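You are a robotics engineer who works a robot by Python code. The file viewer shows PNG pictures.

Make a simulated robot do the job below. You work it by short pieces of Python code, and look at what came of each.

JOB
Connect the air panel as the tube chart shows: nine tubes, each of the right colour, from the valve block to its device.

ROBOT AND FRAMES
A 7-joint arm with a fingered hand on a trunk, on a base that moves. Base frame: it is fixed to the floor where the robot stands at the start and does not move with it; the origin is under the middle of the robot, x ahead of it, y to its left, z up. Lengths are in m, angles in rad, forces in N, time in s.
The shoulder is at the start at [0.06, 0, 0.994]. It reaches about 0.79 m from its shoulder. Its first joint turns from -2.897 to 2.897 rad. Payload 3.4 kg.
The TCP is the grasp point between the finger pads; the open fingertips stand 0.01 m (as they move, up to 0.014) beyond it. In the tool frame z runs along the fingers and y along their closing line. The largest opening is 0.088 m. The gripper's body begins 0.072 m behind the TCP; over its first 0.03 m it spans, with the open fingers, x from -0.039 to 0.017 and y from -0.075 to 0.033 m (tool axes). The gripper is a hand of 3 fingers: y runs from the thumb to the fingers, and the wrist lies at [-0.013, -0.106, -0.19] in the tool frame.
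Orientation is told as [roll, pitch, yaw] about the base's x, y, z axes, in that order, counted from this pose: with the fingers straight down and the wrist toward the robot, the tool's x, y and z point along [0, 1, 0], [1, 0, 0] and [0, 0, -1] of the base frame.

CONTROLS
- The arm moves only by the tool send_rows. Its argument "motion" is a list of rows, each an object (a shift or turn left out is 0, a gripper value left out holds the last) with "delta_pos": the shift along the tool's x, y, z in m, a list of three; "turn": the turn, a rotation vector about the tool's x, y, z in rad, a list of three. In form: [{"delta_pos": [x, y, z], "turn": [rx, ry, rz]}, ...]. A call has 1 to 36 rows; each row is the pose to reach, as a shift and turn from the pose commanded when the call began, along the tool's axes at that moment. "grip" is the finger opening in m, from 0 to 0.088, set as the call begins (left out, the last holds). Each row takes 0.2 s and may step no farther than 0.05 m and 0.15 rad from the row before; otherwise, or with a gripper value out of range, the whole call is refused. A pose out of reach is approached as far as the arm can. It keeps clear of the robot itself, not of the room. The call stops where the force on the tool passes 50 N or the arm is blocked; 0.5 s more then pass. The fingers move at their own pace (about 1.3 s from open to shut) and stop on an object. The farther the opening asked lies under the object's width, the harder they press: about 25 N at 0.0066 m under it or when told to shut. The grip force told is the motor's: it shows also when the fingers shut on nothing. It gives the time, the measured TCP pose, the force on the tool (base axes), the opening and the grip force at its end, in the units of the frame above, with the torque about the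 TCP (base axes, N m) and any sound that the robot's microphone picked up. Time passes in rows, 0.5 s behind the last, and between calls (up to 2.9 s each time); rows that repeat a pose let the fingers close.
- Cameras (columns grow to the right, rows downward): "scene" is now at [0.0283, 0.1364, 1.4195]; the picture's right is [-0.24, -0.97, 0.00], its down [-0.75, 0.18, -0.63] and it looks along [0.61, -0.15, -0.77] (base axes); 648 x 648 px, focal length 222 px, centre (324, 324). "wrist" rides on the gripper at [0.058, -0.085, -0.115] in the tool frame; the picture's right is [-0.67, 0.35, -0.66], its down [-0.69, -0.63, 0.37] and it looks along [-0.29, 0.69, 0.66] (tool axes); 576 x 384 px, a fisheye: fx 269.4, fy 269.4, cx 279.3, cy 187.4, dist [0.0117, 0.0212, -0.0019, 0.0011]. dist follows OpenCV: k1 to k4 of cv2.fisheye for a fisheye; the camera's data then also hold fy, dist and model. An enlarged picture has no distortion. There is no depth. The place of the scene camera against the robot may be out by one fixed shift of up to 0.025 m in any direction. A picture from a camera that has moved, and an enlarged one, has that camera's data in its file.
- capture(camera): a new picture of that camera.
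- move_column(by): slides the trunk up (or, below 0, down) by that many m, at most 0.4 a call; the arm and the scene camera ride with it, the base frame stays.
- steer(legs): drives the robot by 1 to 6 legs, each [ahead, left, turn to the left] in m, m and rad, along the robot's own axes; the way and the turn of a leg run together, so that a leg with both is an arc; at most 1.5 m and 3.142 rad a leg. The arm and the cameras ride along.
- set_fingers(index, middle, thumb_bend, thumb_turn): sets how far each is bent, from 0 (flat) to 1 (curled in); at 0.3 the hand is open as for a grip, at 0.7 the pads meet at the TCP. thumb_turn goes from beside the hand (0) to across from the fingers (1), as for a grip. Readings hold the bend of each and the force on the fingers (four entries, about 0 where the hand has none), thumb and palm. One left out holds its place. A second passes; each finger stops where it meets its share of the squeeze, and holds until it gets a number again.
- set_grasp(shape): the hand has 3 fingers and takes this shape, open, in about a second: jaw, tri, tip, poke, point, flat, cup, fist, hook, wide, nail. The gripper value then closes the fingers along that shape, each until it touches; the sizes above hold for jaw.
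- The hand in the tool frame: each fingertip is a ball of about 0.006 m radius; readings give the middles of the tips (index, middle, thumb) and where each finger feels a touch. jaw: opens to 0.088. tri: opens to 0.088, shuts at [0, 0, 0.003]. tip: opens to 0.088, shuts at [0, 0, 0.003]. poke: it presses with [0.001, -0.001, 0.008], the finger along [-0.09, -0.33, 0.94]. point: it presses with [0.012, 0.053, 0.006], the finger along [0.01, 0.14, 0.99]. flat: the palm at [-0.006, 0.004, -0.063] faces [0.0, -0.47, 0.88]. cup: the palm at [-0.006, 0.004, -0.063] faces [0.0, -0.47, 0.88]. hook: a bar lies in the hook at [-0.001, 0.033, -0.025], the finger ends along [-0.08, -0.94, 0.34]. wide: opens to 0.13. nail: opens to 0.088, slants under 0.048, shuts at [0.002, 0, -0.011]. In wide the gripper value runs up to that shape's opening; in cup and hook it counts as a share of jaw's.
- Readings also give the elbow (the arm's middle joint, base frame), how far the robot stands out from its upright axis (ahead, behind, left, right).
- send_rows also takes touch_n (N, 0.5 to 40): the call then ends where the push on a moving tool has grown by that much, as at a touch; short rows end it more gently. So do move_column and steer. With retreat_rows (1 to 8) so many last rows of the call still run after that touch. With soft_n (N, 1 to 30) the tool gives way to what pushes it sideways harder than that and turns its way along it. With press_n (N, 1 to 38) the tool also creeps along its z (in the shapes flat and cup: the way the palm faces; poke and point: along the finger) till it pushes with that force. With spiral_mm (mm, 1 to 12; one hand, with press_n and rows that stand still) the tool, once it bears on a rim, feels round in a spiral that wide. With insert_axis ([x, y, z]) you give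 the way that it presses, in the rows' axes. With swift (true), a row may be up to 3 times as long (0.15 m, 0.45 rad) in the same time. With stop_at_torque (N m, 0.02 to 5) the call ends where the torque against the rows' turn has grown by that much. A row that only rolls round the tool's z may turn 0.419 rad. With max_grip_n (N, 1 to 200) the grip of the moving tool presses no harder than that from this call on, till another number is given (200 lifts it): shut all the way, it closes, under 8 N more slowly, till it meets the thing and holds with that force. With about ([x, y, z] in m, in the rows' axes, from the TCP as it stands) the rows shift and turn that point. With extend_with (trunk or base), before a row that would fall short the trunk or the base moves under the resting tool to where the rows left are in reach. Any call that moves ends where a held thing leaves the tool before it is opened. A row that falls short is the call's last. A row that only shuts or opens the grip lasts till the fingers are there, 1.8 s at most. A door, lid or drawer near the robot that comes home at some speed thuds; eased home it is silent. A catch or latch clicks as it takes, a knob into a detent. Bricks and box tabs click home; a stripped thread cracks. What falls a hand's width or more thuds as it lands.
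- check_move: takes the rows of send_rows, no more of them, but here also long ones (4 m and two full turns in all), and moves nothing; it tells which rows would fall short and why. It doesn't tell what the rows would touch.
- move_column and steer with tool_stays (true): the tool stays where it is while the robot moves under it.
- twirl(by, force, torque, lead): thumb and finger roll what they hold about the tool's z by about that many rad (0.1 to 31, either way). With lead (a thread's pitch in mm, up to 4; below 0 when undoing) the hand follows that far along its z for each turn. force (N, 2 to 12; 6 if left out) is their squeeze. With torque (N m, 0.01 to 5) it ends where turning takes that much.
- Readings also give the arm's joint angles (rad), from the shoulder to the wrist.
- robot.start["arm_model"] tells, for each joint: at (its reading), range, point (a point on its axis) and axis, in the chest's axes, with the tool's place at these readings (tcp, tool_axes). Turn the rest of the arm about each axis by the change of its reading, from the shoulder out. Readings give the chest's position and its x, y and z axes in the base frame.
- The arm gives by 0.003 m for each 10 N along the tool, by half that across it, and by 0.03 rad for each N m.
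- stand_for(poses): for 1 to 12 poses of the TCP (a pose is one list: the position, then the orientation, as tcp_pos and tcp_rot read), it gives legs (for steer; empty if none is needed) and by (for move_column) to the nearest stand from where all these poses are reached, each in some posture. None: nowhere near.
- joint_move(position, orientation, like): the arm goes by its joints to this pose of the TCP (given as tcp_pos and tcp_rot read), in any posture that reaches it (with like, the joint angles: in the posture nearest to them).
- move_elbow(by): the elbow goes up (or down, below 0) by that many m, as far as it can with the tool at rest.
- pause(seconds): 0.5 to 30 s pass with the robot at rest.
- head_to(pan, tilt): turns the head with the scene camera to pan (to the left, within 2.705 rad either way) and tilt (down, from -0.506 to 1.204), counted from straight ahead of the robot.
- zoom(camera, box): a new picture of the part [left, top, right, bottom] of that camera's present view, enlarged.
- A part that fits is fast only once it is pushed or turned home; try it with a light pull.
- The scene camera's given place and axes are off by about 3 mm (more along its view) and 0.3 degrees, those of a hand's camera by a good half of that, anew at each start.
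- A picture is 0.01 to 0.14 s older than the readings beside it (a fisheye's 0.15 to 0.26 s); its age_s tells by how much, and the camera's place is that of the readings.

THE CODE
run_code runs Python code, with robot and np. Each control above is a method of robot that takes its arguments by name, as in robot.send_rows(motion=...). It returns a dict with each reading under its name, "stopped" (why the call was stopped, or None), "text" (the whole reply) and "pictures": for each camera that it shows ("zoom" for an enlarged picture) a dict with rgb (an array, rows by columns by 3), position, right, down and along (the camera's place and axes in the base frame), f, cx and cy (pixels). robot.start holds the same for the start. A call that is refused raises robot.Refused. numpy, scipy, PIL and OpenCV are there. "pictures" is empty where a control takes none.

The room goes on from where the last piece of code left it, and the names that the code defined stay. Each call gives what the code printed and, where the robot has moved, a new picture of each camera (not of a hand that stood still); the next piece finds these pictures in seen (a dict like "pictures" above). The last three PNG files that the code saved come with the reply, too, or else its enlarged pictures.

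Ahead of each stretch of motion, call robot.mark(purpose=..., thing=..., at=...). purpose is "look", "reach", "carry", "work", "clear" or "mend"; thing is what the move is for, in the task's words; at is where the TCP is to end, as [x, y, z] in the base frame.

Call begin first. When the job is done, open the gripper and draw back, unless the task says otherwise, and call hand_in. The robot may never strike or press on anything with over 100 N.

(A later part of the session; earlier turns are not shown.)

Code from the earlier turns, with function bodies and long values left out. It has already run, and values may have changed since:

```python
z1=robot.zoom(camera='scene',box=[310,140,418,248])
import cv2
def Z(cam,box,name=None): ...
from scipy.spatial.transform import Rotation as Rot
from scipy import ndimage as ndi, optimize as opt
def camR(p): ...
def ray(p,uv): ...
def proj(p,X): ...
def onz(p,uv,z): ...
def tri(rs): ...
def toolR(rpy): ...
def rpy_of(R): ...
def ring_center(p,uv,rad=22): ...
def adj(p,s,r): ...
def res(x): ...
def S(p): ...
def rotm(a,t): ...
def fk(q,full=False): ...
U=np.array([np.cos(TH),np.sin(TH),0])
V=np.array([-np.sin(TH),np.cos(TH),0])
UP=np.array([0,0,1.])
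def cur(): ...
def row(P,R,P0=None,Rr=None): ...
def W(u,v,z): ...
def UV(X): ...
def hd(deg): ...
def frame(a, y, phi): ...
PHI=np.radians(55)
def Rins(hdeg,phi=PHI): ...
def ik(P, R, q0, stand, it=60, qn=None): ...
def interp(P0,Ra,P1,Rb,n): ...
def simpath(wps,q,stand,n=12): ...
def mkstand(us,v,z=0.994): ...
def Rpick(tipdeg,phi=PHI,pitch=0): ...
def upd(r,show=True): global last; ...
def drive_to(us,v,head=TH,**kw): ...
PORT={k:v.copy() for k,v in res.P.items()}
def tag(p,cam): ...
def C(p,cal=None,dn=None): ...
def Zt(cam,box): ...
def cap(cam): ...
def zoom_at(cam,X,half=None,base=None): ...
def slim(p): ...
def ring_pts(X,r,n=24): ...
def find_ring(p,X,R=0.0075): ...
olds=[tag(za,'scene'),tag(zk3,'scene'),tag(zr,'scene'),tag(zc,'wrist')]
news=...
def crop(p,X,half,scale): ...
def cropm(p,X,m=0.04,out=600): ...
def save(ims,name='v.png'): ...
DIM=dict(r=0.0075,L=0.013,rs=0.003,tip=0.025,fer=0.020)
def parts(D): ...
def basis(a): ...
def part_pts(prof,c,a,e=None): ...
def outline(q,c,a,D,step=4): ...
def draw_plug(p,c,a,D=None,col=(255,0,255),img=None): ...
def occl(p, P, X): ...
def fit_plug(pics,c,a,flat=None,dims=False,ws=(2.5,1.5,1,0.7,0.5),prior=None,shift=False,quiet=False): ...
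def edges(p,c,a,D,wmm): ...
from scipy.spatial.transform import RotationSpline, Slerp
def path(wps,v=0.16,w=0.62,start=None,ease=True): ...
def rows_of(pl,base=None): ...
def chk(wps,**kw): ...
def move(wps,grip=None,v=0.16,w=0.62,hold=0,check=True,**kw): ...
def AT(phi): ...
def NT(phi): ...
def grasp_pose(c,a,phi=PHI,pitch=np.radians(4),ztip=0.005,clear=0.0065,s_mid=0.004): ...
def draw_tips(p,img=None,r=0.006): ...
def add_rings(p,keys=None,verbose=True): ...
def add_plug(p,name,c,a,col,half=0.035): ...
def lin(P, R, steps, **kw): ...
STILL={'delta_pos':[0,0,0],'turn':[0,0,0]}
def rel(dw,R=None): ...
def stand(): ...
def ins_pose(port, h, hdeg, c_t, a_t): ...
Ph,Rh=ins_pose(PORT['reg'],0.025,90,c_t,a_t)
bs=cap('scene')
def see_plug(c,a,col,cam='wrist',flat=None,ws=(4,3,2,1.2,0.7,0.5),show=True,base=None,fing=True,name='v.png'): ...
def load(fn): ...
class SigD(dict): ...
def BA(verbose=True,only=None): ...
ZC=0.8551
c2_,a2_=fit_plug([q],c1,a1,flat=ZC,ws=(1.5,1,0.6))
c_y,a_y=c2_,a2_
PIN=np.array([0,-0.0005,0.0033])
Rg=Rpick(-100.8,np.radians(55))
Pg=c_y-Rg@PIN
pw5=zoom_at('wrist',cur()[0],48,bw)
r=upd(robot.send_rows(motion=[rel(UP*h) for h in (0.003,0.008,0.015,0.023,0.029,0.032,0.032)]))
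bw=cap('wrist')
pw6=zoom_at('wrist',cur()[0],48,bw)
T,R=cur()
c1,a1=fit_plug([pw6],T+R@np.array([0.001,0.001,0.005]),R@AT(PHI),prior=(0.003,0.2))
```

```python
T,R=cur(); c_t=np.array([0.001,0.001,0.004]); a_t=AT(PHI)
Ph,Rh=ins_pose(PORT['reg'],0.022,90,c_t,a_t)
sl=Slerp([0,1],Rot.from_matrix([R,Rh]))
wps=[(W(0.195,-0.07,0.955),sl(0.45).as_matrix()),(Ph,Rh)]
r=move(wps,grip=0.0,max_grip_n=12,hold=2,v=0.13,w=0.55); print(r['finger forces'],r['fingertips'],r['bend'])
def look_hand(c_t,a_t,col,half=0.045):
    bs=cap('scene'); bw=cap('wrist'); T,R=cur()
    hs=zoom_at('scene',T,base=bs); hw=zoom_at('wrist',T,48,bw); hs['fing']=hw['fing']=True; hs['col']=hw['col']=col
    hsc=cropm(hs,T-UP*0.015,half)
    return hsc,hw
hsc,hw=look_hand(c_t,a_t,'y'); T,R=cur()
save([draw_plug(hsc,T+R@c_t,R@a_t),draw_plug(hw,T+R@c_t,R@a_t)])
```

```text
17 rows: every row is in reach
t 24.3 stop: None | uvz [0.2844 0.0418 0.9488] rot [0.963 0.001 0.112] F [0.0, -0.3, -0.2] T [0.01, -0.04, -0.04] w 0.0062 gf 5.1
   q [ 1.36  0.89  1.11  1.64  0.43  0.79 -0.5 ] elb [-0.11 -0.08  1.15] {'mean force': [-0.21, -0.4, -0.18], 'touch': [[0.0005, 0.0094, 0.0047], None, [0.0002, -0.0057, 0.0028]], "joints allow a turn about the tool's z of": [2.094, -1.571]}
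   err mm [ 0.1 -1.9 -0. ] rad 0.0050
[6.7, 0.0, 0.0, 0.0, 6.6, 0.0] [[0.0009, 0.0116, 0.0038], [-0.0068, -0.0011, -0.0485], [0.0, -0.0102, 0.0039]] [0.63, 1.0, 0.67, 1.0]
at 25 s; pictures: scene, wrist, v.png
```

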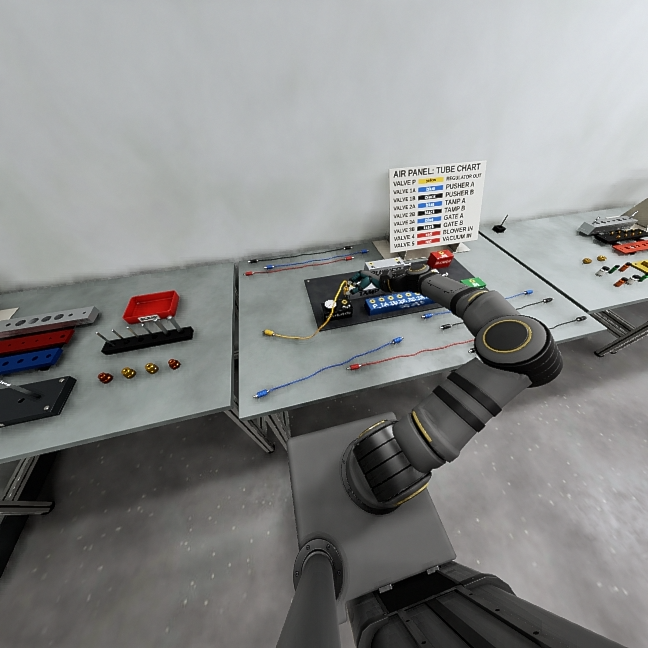

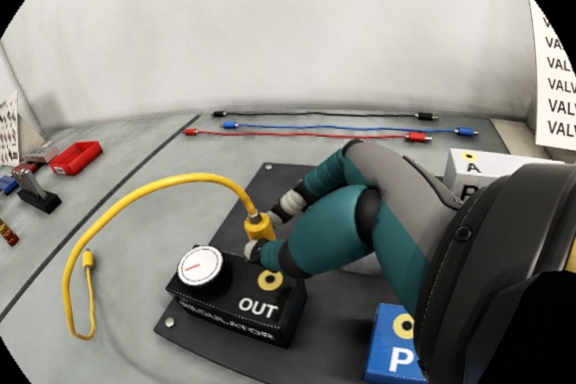

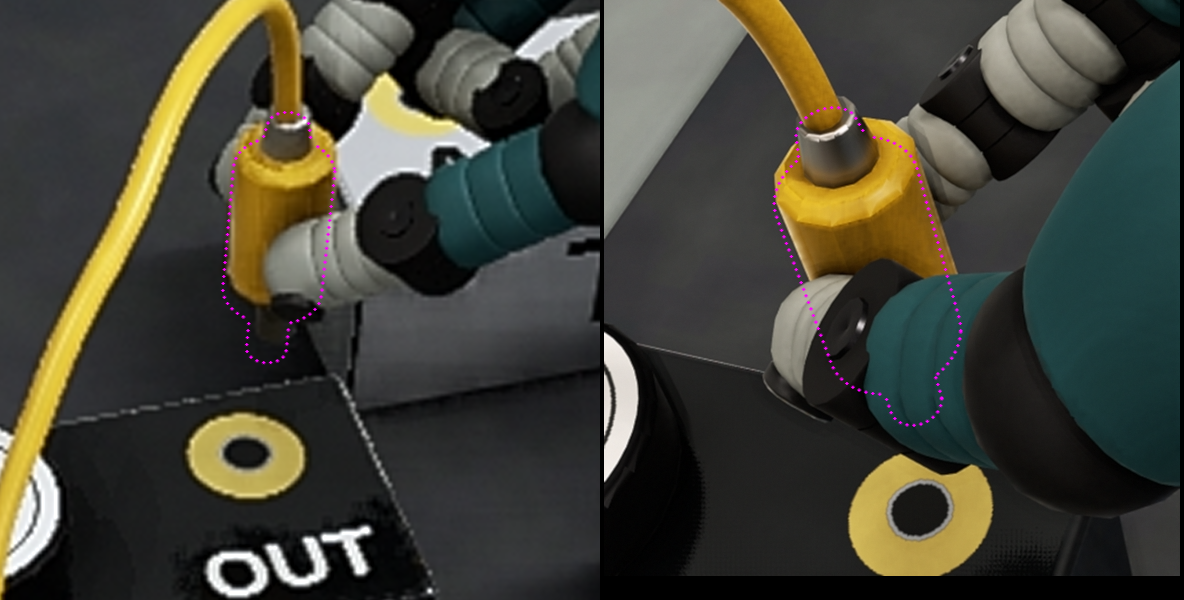

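```python
def hole_center(p,X):
    # centre of the port's dark hole / ring by ellipse matching; works with part of the ring hidden
    q=C(p); X=np.array(X,float); lab=cv2.cvtColor(p['rgb'].astype(np.float32)/255,cv2.COLOR_RGB2Lab)
    ppm=np.linalg.norm(proj(q,X+0.001*camR(q)[:,0])-proj(q,X)); yb=cv2.GaussianBlur(lab[...,2]*(np.abs(lab[...,1])<0.45*np.abs(lab[...,2])+3),(0,0),max(0.6,0.15*ppm))
    t=np.linspace(0,2*np.pi,48,endpoint=False); cs=np.c_[np.cos(t),np.sin(t),0*t]
    def sm(Y):
        uv=proj(q,Y)-0.5; return ndi.map_coordinates(yb,[uv[:,1],uv[:,0]],order=1,cval=np.nan)
    def score(d,e):
        Y=X+[d[0],d[1],0]; s=np.nan_to_num(np.clip(sm(Y+cs*(RO-e))-sm(Y+cs*(RO+e)),0,35)).sum()+np.nan_to_num(np.clip(sm(Y+cs*(RI+e))-sm(Y+cs*(RI-e)),0,35)).sum(); return s/96
    best=max(((score((x,y),0.001),x,y) for x in np.arange(-0.005,0.0051,0.001) for y in np.arange(-0.005,0.0051,0.001)))
    d=np.array(best[1:])
    for e,stp in ((0.0006,0.0004),(0.00035,0.00015),(0.00025,0.00006)):
        best=max(((score(d+(x,y),e),x,y) for x in np.arange(-2,3)*stp for y in np.arange(-2,3)*stp)); d=d+best[1:]
    return X+[d[0],d[1],0],best[0]
RO,RI=0.0088,0.0040
def ring_draw(p,X,img):
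    for r_ in (RO,RI):
        for uv in proj(C(p),ring_pts(X,r_,20)): cv2.circle(img,(int((uv[0]-.5)*16),int((uv[1]-.5)*16)),16,(0,255,255),-1,cv2.LINE_AA,4)
    return img
def measure(key,c_t,a_t,col,use=('scene','wrist'),prior=(0.003,0.2),ws=(2.5,1.5,1,0.7,0.5),name='v.png'):
    bs=cap('scene'); bw=cap('wrist'); T,R=cur(); X=PORT[key]; mid=(T+X)/2
    hs=cropm(zoom_at('scene',mid,base=bs),mid,0.045); hw=zoom_at('wrist',mid,56,bw)
    pics=[];Xs={}
    for p in (hs,hw):
        p['fing']=True;p['col']=col
        Xo,s=hole_center(p,X); print(p['cam'],'ring offset uv mm',np.round([(Xo-X)@U*1000,(Xo-X)@V*1000],1),'score %.1f'%s)
        if s>8: Xs[p['cam']]=Xo
    Xref=Xs.get('wrist',Xs.get('scene',X))
    if 'scene' in Xs: hs['position']=hs['position']+(Xref-Xs['scene'])
    pics=[p for p in (hs,hw) if p['cam'] in use]
    c1,a1=fit_plug(pics,T+R@c_t,R@a_t,prior=prior,ws=ws,shift=len(pics)>1); sh=dict(zip([p['cam'] for p in pics],fit_plug.sh))
    save([ring_draw(p,Xref,draw_plug(p,c1+sh.get(p['cam'],0),a1)) for p in (hs,hw)],name)
    ct,at=R.T@(c1-T),R.T@a1; tip=c1+a1*DIM['tip']
    print('c_t',ct,'a_t',at,'phi %.1f'%np.degrees(np.arctan2(-at[0],at[2])),'tip-port mm',np.round([(tip-Xref)@U*1000,(tip-Xref)@V*1000,(tip-Xref)[2]*1000],1),'tilt deg',np.round(np.degrees([a1@U,a1@V]),1))
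    measure.pics=(hs,hw)
    return ct,at,Xref
c_t,a_t,Xp=measure('reg',c_t,a_t,'y')
```

```text
scene ring offset uv mm [ 1.  -0.7] score 10.2
wrist ring offset uv mm [-0.8  2.3] score 17.3
fit c [0.288  0.0467 0.9473] a [ 0.0451 -0.0242 -0.9987] deg -28.2 n [[('b', 74), ('s', 0), ('f', 3)], [('b', 35), ('f', 7)]] cost 6.2  [[-0.0001  0.0001 -0.0002]
 [ 0.     -0.      0.    ]]
c_t [0.0015 0.0037 0.0048] a_t [-0.8337  0.046   0.5503] phi 56.6 tip-port mm [ 4.4 -3.9 22. ] tilt deg [ 2.6 -1.4]
at 25 s; pictures: v.png
```

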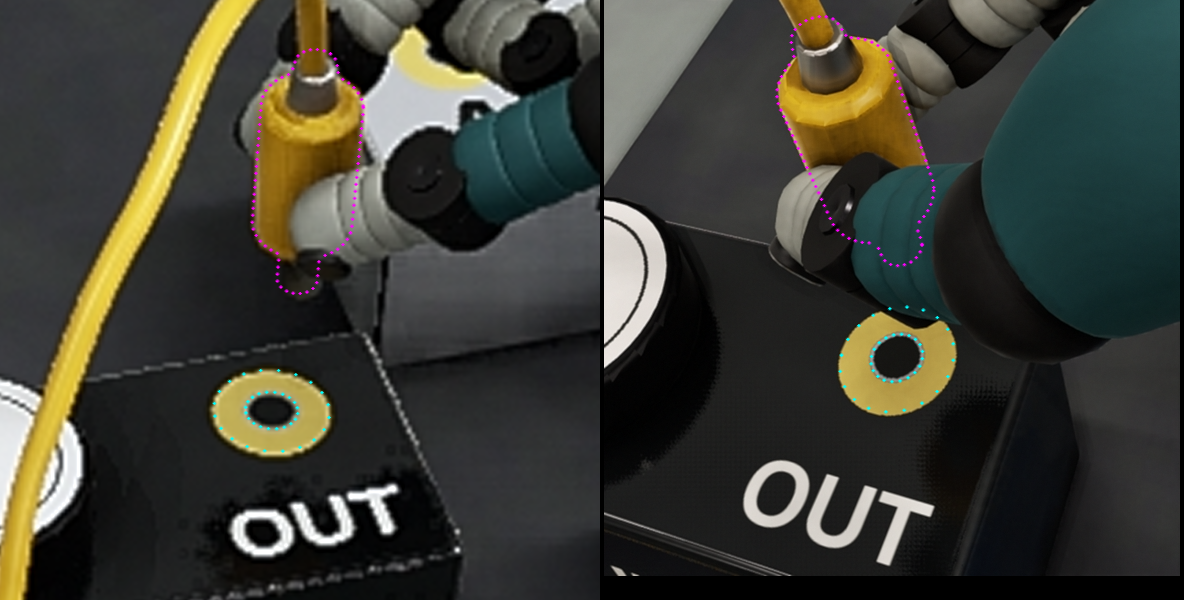

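```python
def align(Xp,h,c_t,a_t):
    T,R=cur(); a=R@a_t; ax=np.cross(a,-UP); n=np.linalg.norm(ax)
    R1=rotm(ax/n,np.arcsin(n))@R if n>1e-9 else R
    return Xp+UP*h-R1@(c_t+DIM['tip']*a_t),R1
P1,R1=align(Xp,0.005,c_t,a_t)
r=move([(P1,R1)],v=0.04,hold=2,check=False)
c_t,a_t,Xp2=measure('reg',c_t,a_t,'y')
```

```text
t 26.7 stop: None | uvz [0.282  0.0457 0.933 ] rot [0.983 0.045 0.112] F [0.4, 1.3, -0.2] T [0.03, -0.01, 0.01] w 0.0062 gf 5.8
   q [ 1.34  0.91  1.08  1.65  0.43  0.78 -0.49] elb [-0.11 -0.09  1.14] {'mean force': [0.44, 0.31, -0.02], 'touch': [[0.0004, 0.0094, 0.0042], None, [0.0005, -0.0056, 0.0033]], "joints allow a turn about the tool's z of": [2.094, -1.571]}
   err mm [0.8 0.7 1.1] rad 0.0045
scene ring offset uv mm [-0.1 -0.2] score 7.3
wrist ring offset uv mm [-4.2 -0.2] score 4.4
fit c [0.2842 0.0495 0.9321] a [-0.0277 -0.0059 -0.9996] deg -168.0 n [[('b', 74), ('s', 12), ('f', 6)], [('b', 37), ('f', 5)]] cost 6.0  [[ 0.      0.0001  0.0001]
 [-0.     -0.     -0.    ]]
c_t [0.0014 0.0023 0.0036] a_t [-0.8352  0.0173  0.5496] phi 56.7 tip-port mm [-2.   1.7  6.8] tilt deg [-1.6 -0.3]
at 27 s; pictures: scene, wrist, v.png
```

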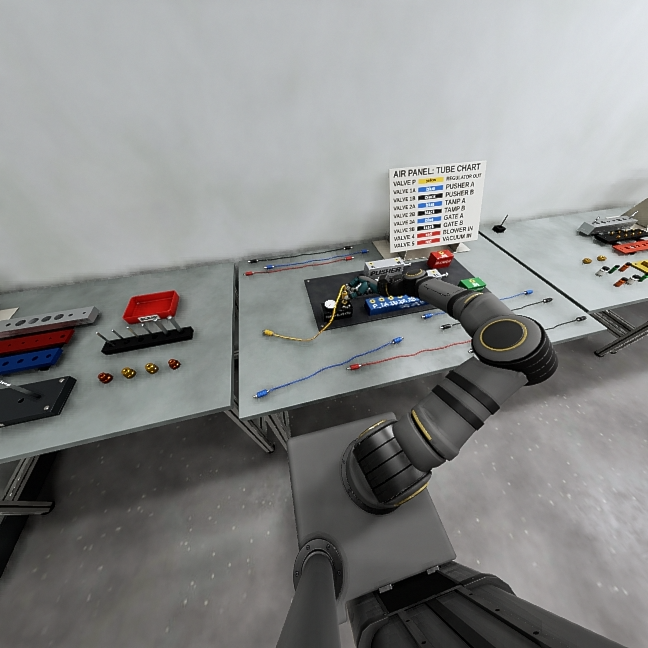

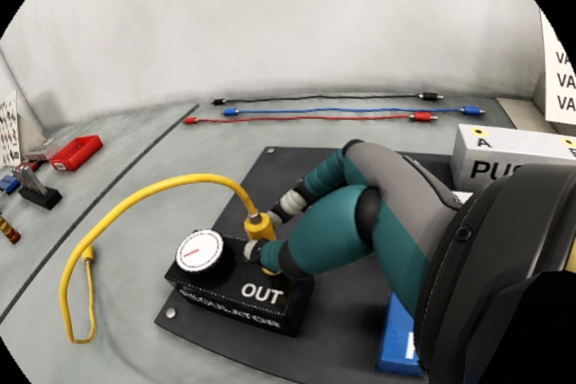

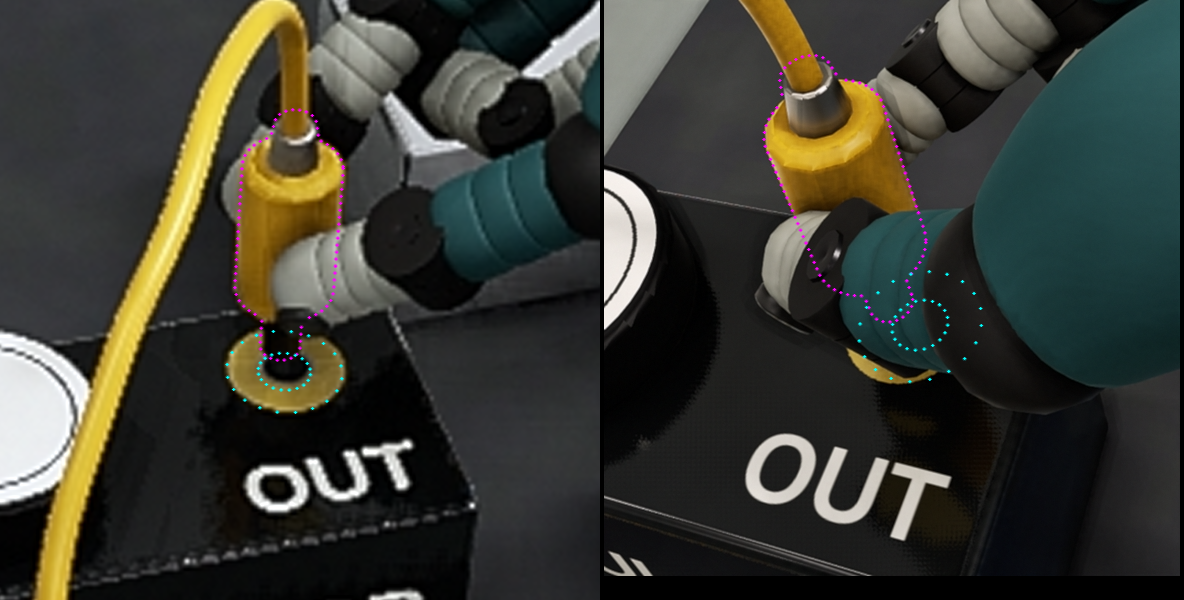

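```python
hs,hw=measure.pics; T,R=cur()
hs2=dict(hs); hs2['position']=hs['position']+(Xp-(PORT['reg']-0.0001*U-0.0002*V))
c1,a1=fit_plug([hs2,hw],T+R@c_t,R@a_t,prior=(0.003,0.2),shift=True); tip=c1+a1*DIM['tip']
print(R.T@(c1-T),R.T@a1,UV(tip)-UV(Xp))
save([ring_draw(p,Xp,draw_plug(p,c1,a1)) for p in (hs2,hw)])
```

```text
fit c [0.2859 0.051  0.93  ] a [-0.0152 -0.0073 -0.9999] deg -154.4 n [[('b', 73), ('s', 12), ('f', 6)], [('b', 34), ('f', 7)]] cost 9.0  [[-0.0001  0.0002 -0.0001]
 [ 0.     -0.      0.    ]]
[0.0006 0.0041 0.006 ] [-0.8358  0.0298  0.5483] [0.0008 0.0009 0.0046]
at 27 s; pictures: v.png
```

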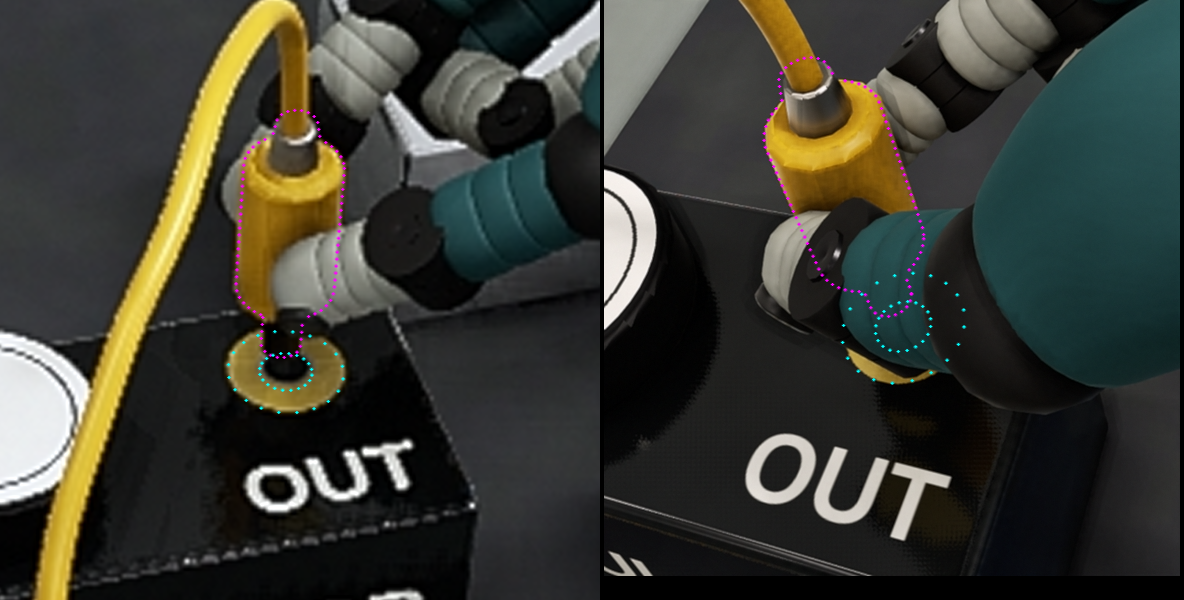

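```python
c_t,a_t=R.T@(c1-T),R.T@a1
def tiph(Xp):
    T,R=cur(); return UV(T+R@(c_t+a_t*DIM['tip']))-UV(Xp)
robot.mark(purpose='work',thing='yellow tube',at=list(T-UP*0.0165))
d=-0.0006*U-0.0008*V
r=upd(robot.send_rows(motion=[rel(d-UP*h) for h in np.arange(0.0015,0.0181,0.0012)],touch_n=4.0)); print(r['finger forces'],r['fingertips'],tiph(Xp))
```

```text
t 29.2 stop: stopped in row 10: the force on the tool changed by as much as was asked; the commanded pose now lies on the row's line, as far along as the tool got | uvz [0.2812 0.046  0.9242] rot [0.983 0.045 0.112] F [1.4, 1.1, -2.7] T [0.01, -0.02, 0.01] w 0.0056 gf 12.0
   q [ 1.34  0.93  1.07  1.66  0.43  0.77 -0.51] elb [-0.11 -0.08  1.14] {'touch': [[-0.0002, 0.009, 0.0034], None, [0.0, -0.0046, 0.0024]], "joints allow a turn about the tool's z of": [2.094, -1.571], 'stopped in row 10': "the force on the tool changed by as much as was asked; the commanded pose now lies on the row's line, as far along as the tool got"}
[12.6, 0.0, 0.0, 0.0, 11.9, 0.0] [[0.0009, 0.0116, 0.0038], [-0.0068, -0.0011, -0.0485], [-0.0005, -0.0092, 0.0021]] [ 0.      0.0012 -0.0042]
at 29 s; pictures: scene, wrist
```

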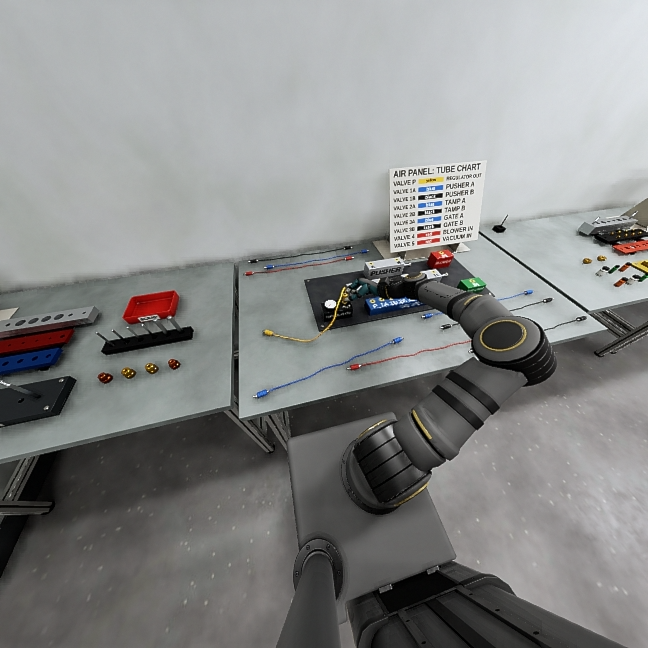

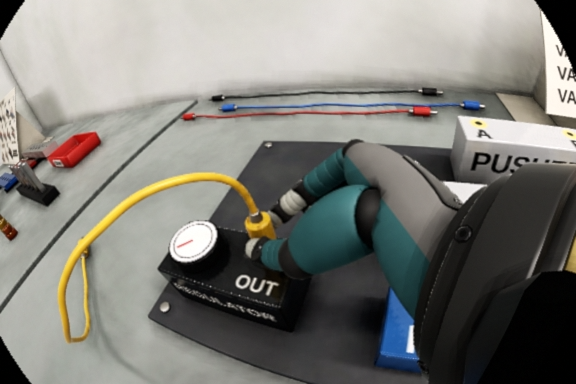

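```python
T,R=cur(); ax=[float(x) for x in R.T@(-UP)]
r=upd(robot.send_rows(motion=[STILL]*6,grip=0.0,max_grip_n=20,press_n=12,insert_axis=ax)); print(r['text']); print(tiph(Xp))
def peek(X,half=0.04,name='v.png'):
    bs=cap('scene'); bw=cap('wrist'); hs=cropm(zoom_at('scene',X,base=bs),X,half); hw=zoom_at('wrist',X,56,bw); save([hs,hw],name); return hs,hw
_=peek(Xp+UP*0.015)
```

```text
t 30.6 stop: None | uvz [0.2818 0.0455 0.9194] rot [0.988 0.04  0.112] F [1.5, -0.6, 9.4] T [0.03, -0.09, 0.0] w 0.006 gf 19.7
   q [ 1.34  0.94  1.06  1.65  0.42  0.77 -0.52] elb [-0.11 -0.09  1.14] {'mean force': [1.56, -0.07, 6.21], 'touch': [[0.0013, 0.0087, 0.0049], None, [0.001, -0.0055, 0.0022]], "joints allow a turn about the tool's z of": [2.094, -1.571]}
time: 30.6
tcp_pos: [0.6838, 0.1201, 0.9194]
tcp_rot: [0.988, 0.04, 0.112]
contact_force: [1.5, -0.6, 9.4]
mean force: [1.56, -0.07, 6.21]
wrist_torque: [0.03, -0.09, 0.0]
gripper_width: 0.006
grasp_force: 19.7
shape: tip
bend: [0.63, 1.0, 0.67, 1.0]
finger forces: [22.7, 0.1, 0.0, 0.0, 21.2, 0.0]
fingertips: [[0.0002, 0.0116, 0.0039], [-0.0068, -0.0011, -0.0485], [0.001, -0.0087, 0.0015]]
touch: [[0.0013, 0.0087, 0.0049], -, [0.001, -0.0055, 0.0022]]
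joint angles: [1.337, 0.944, 1.063, 1.653, 0.424, 0.766, -0.52]
elbow: [0.3117, -0.0586, 1.1377]
joints allow a turn about the tool's z of: [2.094, -1.571]
trunk travel left (down, up): [-0.469, 0.121]
robot x, y, heading: [0.1488, 0.1361, 0.108]
stands out: [0.567, 0.265, 0.257, 0.298]
chest position: [0.1484, 0.1343, 0.9952]
chest axes: [[0.9942, 0.1079, 0.0008], [-0.1079, 0.9942, 0.0], [-0.0008, -0.0001, 1.0]]
head pan, tilt: [-0.241, 0.887]
[ 0.0007  0.0009 -0.0089]
at 31 s; pictures: scene, wrist, v.png
```

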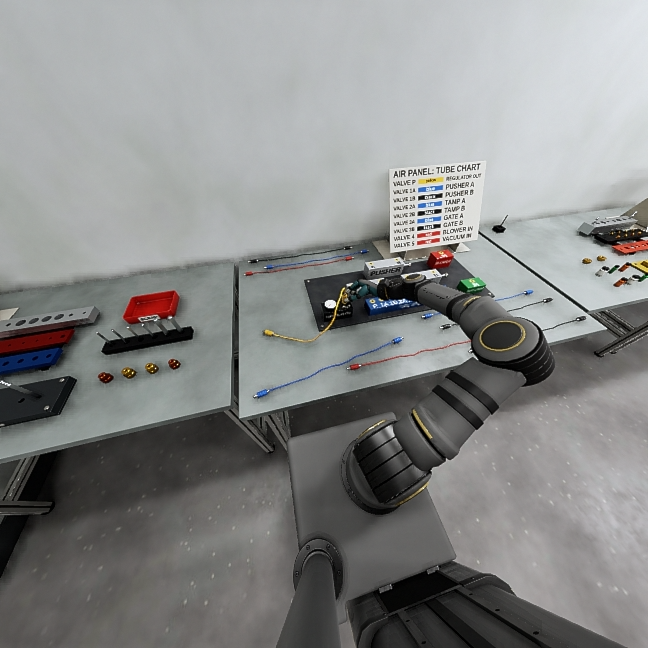

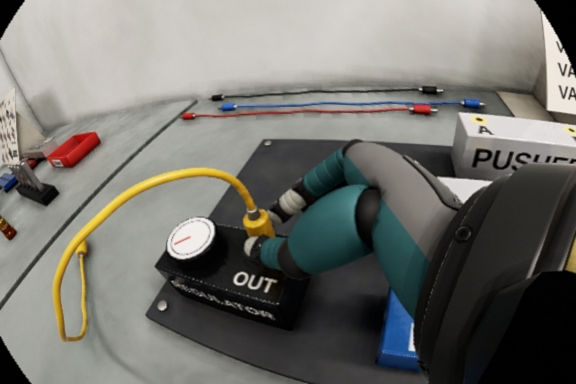

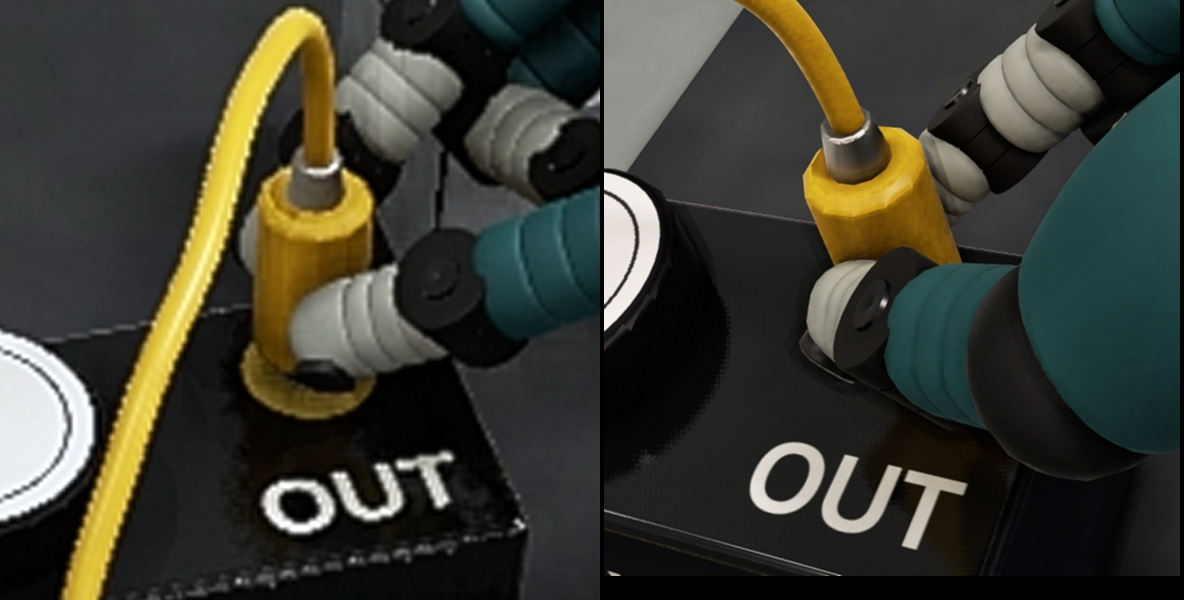

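```python
r=upd(robot.send_rows(motion=[STILL]*8,grip=0.0,max_grip_n=24,press_n=16,insert_axis=ax)); print(r['finger forces'],r['fingertips']); print(tiph(Xp))
hs,hw=peek(Xp+UP*0.015)
```

```text
t 32.5 stop: None | uvz [0.2808 0.0453 0.9148] rot [0.988 0.039 0.11 ] F [1.5, -1.9, 13.1] T [0.0, -0.09, 0.01] w 0.0054 gf 24.2
   q [ 1.34  0.96  1.06  1.66  0.42  0.76 -0.53] elb [-0.11 -0.09  1.13] {'mean force': [1.48, -0.09, 10.68], 'touch': [[0.0013, 0.0088, 0.0036], None, [0.0019, -0.0047, 0.002]], "joints allow a turn about the tool's z of": [2.094, -1.571], 'heard': 'snap'}
[26.2, 0.0, 0.1, 0.0, 26.4, 0.0] [[0.0002, 0.0116, 0.0039], [-0.0068, -0.0011, -0.0485], [0.0013, -0.0078, 0.0022]]
[-0.0002  0.0007 -0.0135]
at 33 s; pictures: scene, wrist, v.png
```

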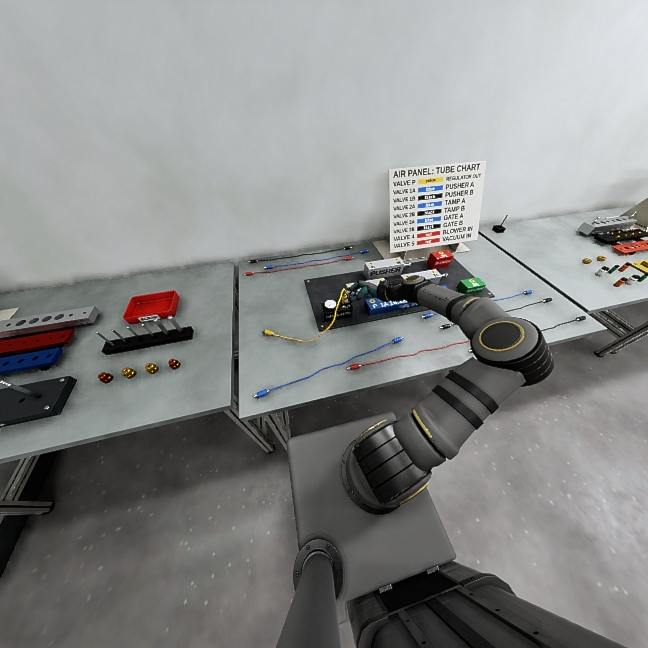

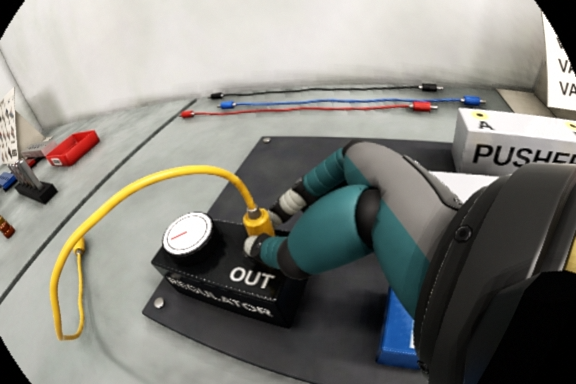

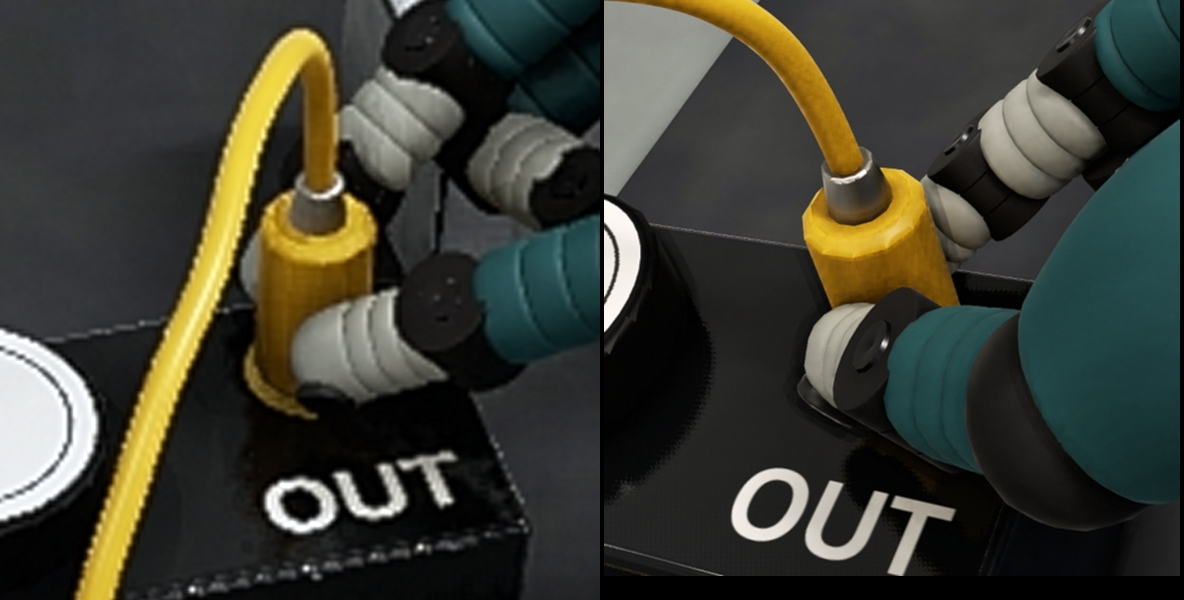

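```python
r=upd(robot.send_rows(motion=[rel(UP*h) for h in (0.002,0.004,0.0055,0.006,0.006)])); print(r['finger forces'],r['fingertips']); print(tiph(Xp))
hs,hw=peek(Xp+UP*0.015)
```

```text
t 33.6 stop: None | uvz [0.2805 0.046  0.9164] rot [0.985 0.042 0.11 ] F [-0.7, -1.0, 3.9] T [-0.03, -0.03, 0.01] w 0.0049 gf 24.0
   q [ 1.34  0.95  1.06  1.66  0.42  0.76 -0.52] elb [-0.11 -0.09  1.13] {'touch': [[0.0013, 0.0092, 0.0037], None, [0.0016, -0.0052, 0.0018]], "joints allow a turn about the tool's z of": [2.094, -1.571]}
[25.3, 0.0, 0.1, 0.0, 25.6, 0.0] [[0.0002, 0.0116, 0.0039], [-0.0068, -0.0011, -0.0485], [0.0004, -0.0076, 0.0025]]
[-0.0006  0.0012 -0.0119]
at 34 s; pictures: scene, wrist, v.png
```

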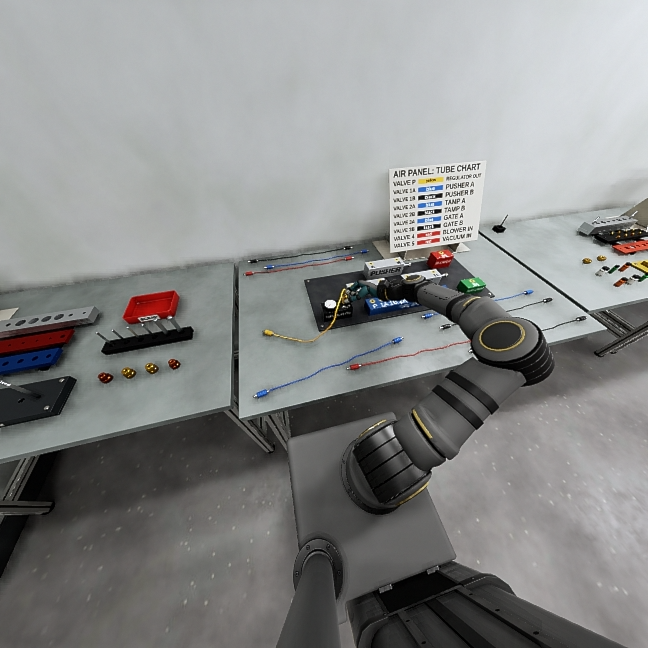

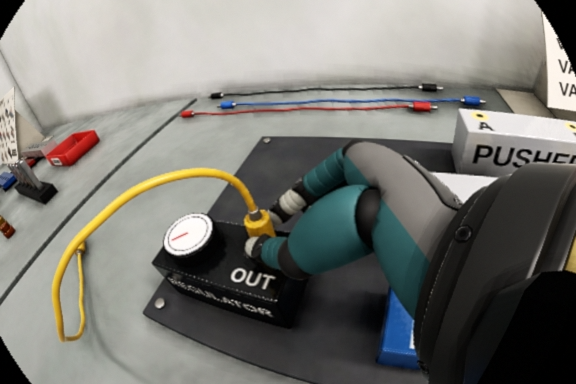

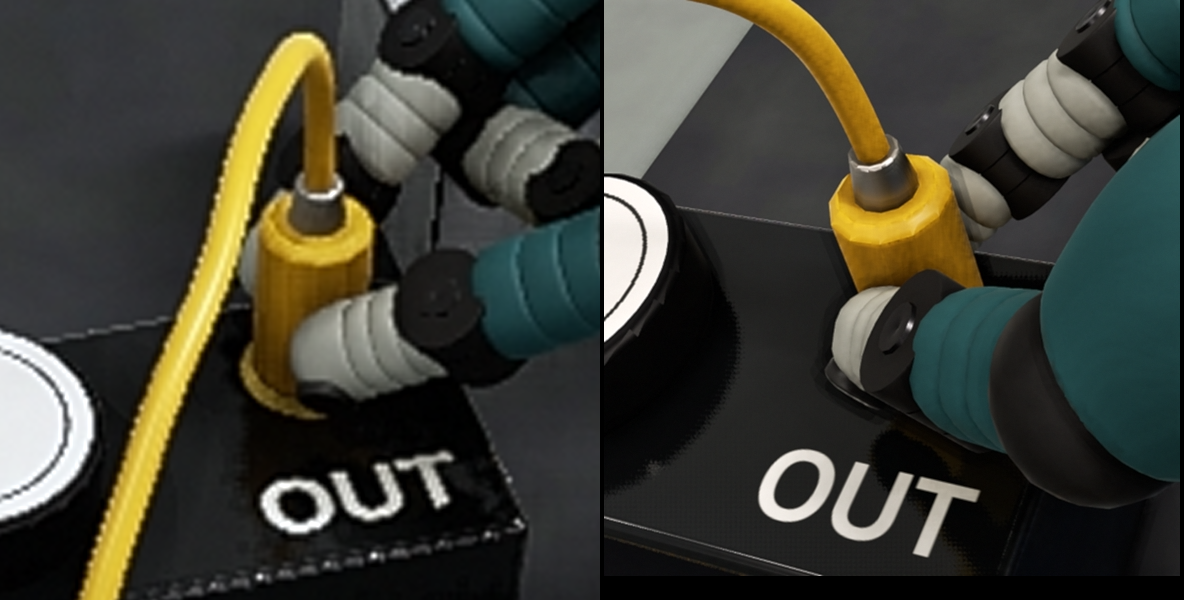

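```python
r=upd(robot.send_rows(motion=[rel(UP*h) for h in (0.002,0.004,0.005,0.005,0.005)])); print(r['finger forces'],r['fingertips']); print(tiph(Xp))
hs,hw=peek(Xp+UP*0.015)
```

```text
t 34.9 stop: None | uvz [0.2807 0.0463 0.9165] rot [0.983 0.045 0.108] F [-1.2, 0.2, -6.5] T [-0.03, 0.01, -0.01] w 0.0049 gf 23.7
   q [ 1.34  0.94  1.06  1.66  0.43  0.76 -0.52] elb [-0.11 -0.09  1.14] {'mean force': [-0.62, 0.29, -5.95], 'touch': [[-0.0007, 0.0087, 0.0041], None, [-0.0023, -0.0061, 0.0031]], "joints allow a turn about the tool's z of": [2.094, -1.571]}
[20.7, 0.0, 0.0, 0.0, 21.8, 0.1] [[0.0002, 0.0124, 0.0039], [-0.0068, -0.0011, -0.0485], [-0.0023, -0.009, 0.0014]]
[-0.0004  0.0014 -0.0119]
at 35 s; pictures: scene, wrist, v.png
```

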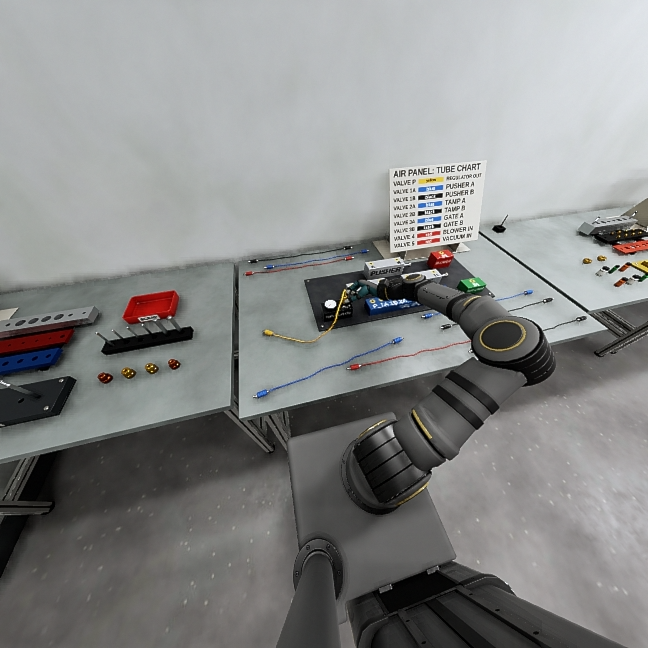

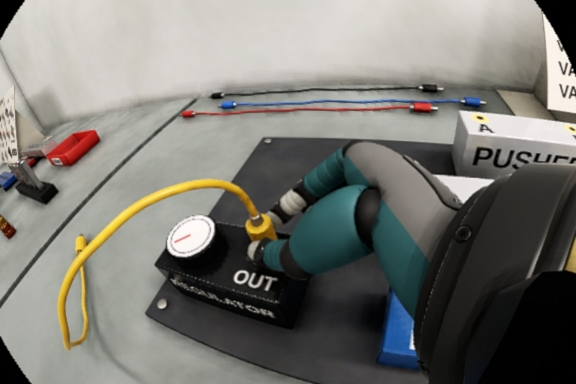

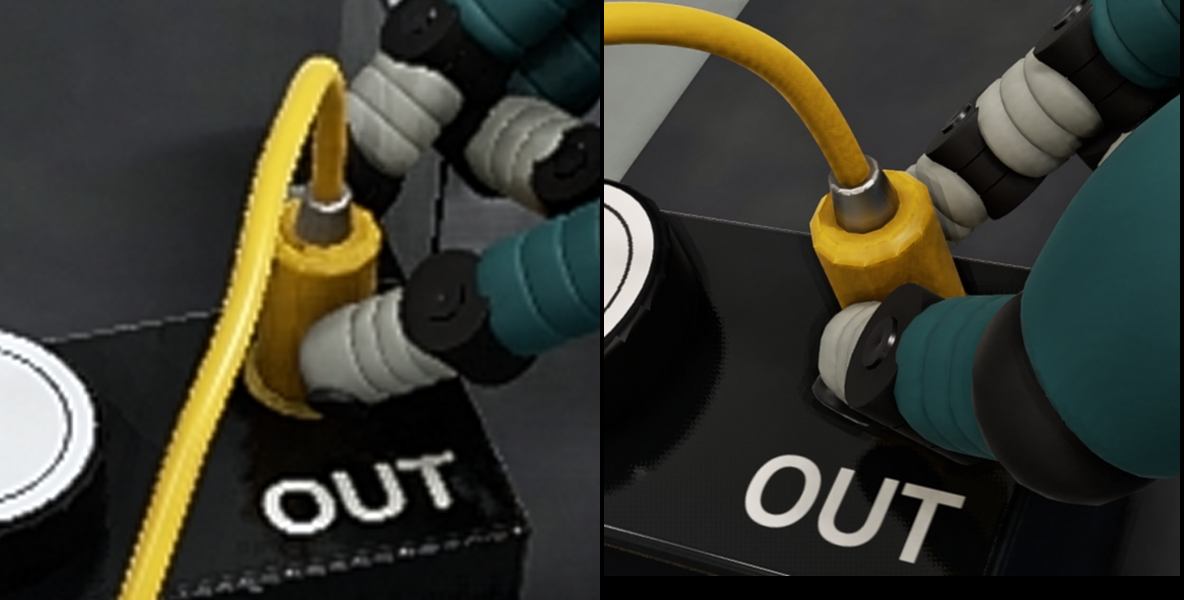

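```python
pa,pk3,pr_=C(olds[0]),C(olds[1]),C(olds[2])
for n,p,z,uvs in [('valve',pa,0.8895,[(76,294),(99,341),(548,232),(514,194)]),('tamp',pk3,0.8954,[(245,371),(261,410),(479,359),(457,327)]),('push',pa,0.9106,[(86,102),(101,138),(302,95),(283,64)]),('gate',pa,0.8955,[(280,156),(303,190),(501,148),(475,115)]),('blow',pa,0.9104,[(450,26),(475,58),(571,38),(541,11)]),('vac',pr_,0.8924,[(25,134),(59,173),(160,146),(122,112)]),('reg',pk3,0.9006,[(90,478),(105,528),(273,488),(249,443)]),('gauge',pk3,0.913,[(138,482),(107,484)]),('rods',pa,0.875,[(258,206),(540,143)])]:
    print(n,[np.round(UV(onz(p,uv,z))[:2],3) for uv in uvs])
pc=tag(z1['pictures']['zoom'],'scene'); pc['head']=0.0
n1=news[1]
print('chart base',[np.round(UV(onz(C(pc),uv,0.85))[:2],3) for uv in [(38,537),(570,553)]],np.round(UV(onz(C(n1),(80,221),0.85))[:2],3))
for a_,b_ in [((114,585),(111,183)),((590,493),(631,106))]:
    X,e=tri([ray(C(pc),a_),ray(C(n1),b_)]); print('chart corner',UV(X),e)
X,e=tri([ray(C(pc),(40,117)),ray(C(tag(bs,'scene')),(389,168))]); print('chart top left',UV(X),e)
bs=cap('scene'); c0=onz(C(bs),(268.5,333.5),ZC)
q=cropm(zoom_at('scene',c0,base=bs),c0,0.04); cL,aL=fit_plug([q],c0,hd(68),flat=ZC,ws=(4,3,2,1,0.6))
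T,R=cur(); cam=T+R@np.array([0.058,-0.085,-0.115]); zz=cropm(zoom_at('scene',cam,base=bs),cam,0.1)
save([draw_plug(q,cL,aL),zz])
```

```text
valve [array([ 0.289, -0.031]), array([ 0.241, -0.032]), array([ 0.241, -0.344]), array([ 0.287, -0.344])]
tamp [array([0.378, 0.012]), array([0.334, 0.012]), array([ 0.336, -0.139]), array([ 0.376, -0.137])]
push [array([ 0.466, -0.093]), array([ 0.419, -0.09 ]), array([ 0.421, -0.241]), array([ 0.464, -0.244])]
gate [array([ 0.377, -0.207]), array([ 0.334, -0.206]), array([ 0.331, -0.356]), array([ 0.375, -0.358])]
blow [array([ 0.47 , -0.384]), array([ 0.422, -0.38 ]), array([ 0.422, -0.461]), array([ 0.466, -0.46 ])]
vac [array([ 0.295, -0.411]), array([ 0.247, -0.409]), array([ 0.25 , -0.491]), array([ 0.295, -0.49 ])]
reg [array([0.299, 0.127]), array([0.251, 0.126]), array([0.251, 0.025]), array([0.298, 0.028])]
gauge [array([0.27 , 0.101]), array([0.274, 0.118])]
rods [array([ 0.354, -0.182]), array([ 0.354, -0.404])]
chart base [array([ 0.702, -0.226]), array([ 0.515, -0.645])] [ 0.549 -0.229]
chart corner [ 0.5163 -0.2256  0.9025] [np.float64(0.0005239722177367836), np.float64(0.0005239722177365682)]
chart corner [ 0.5234 -0.6554  0.8966] [np.float64(0.00015804968009021695), np.float64(0.00015804968009033006)]
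chart top left [ 0.671  -0.2271  1.1627] [np.float64(0.0012553543666230433), np.float64(0.001255354366622645)]
fit c [0.2521 0.3131 0.8551] a [ 0.5753  0.818  -0.    ] deg 54.9 n [[('b', 106), ('s', 25), ('f', 5)]] cost 4.4
at 35 s; pictures: v.png
```

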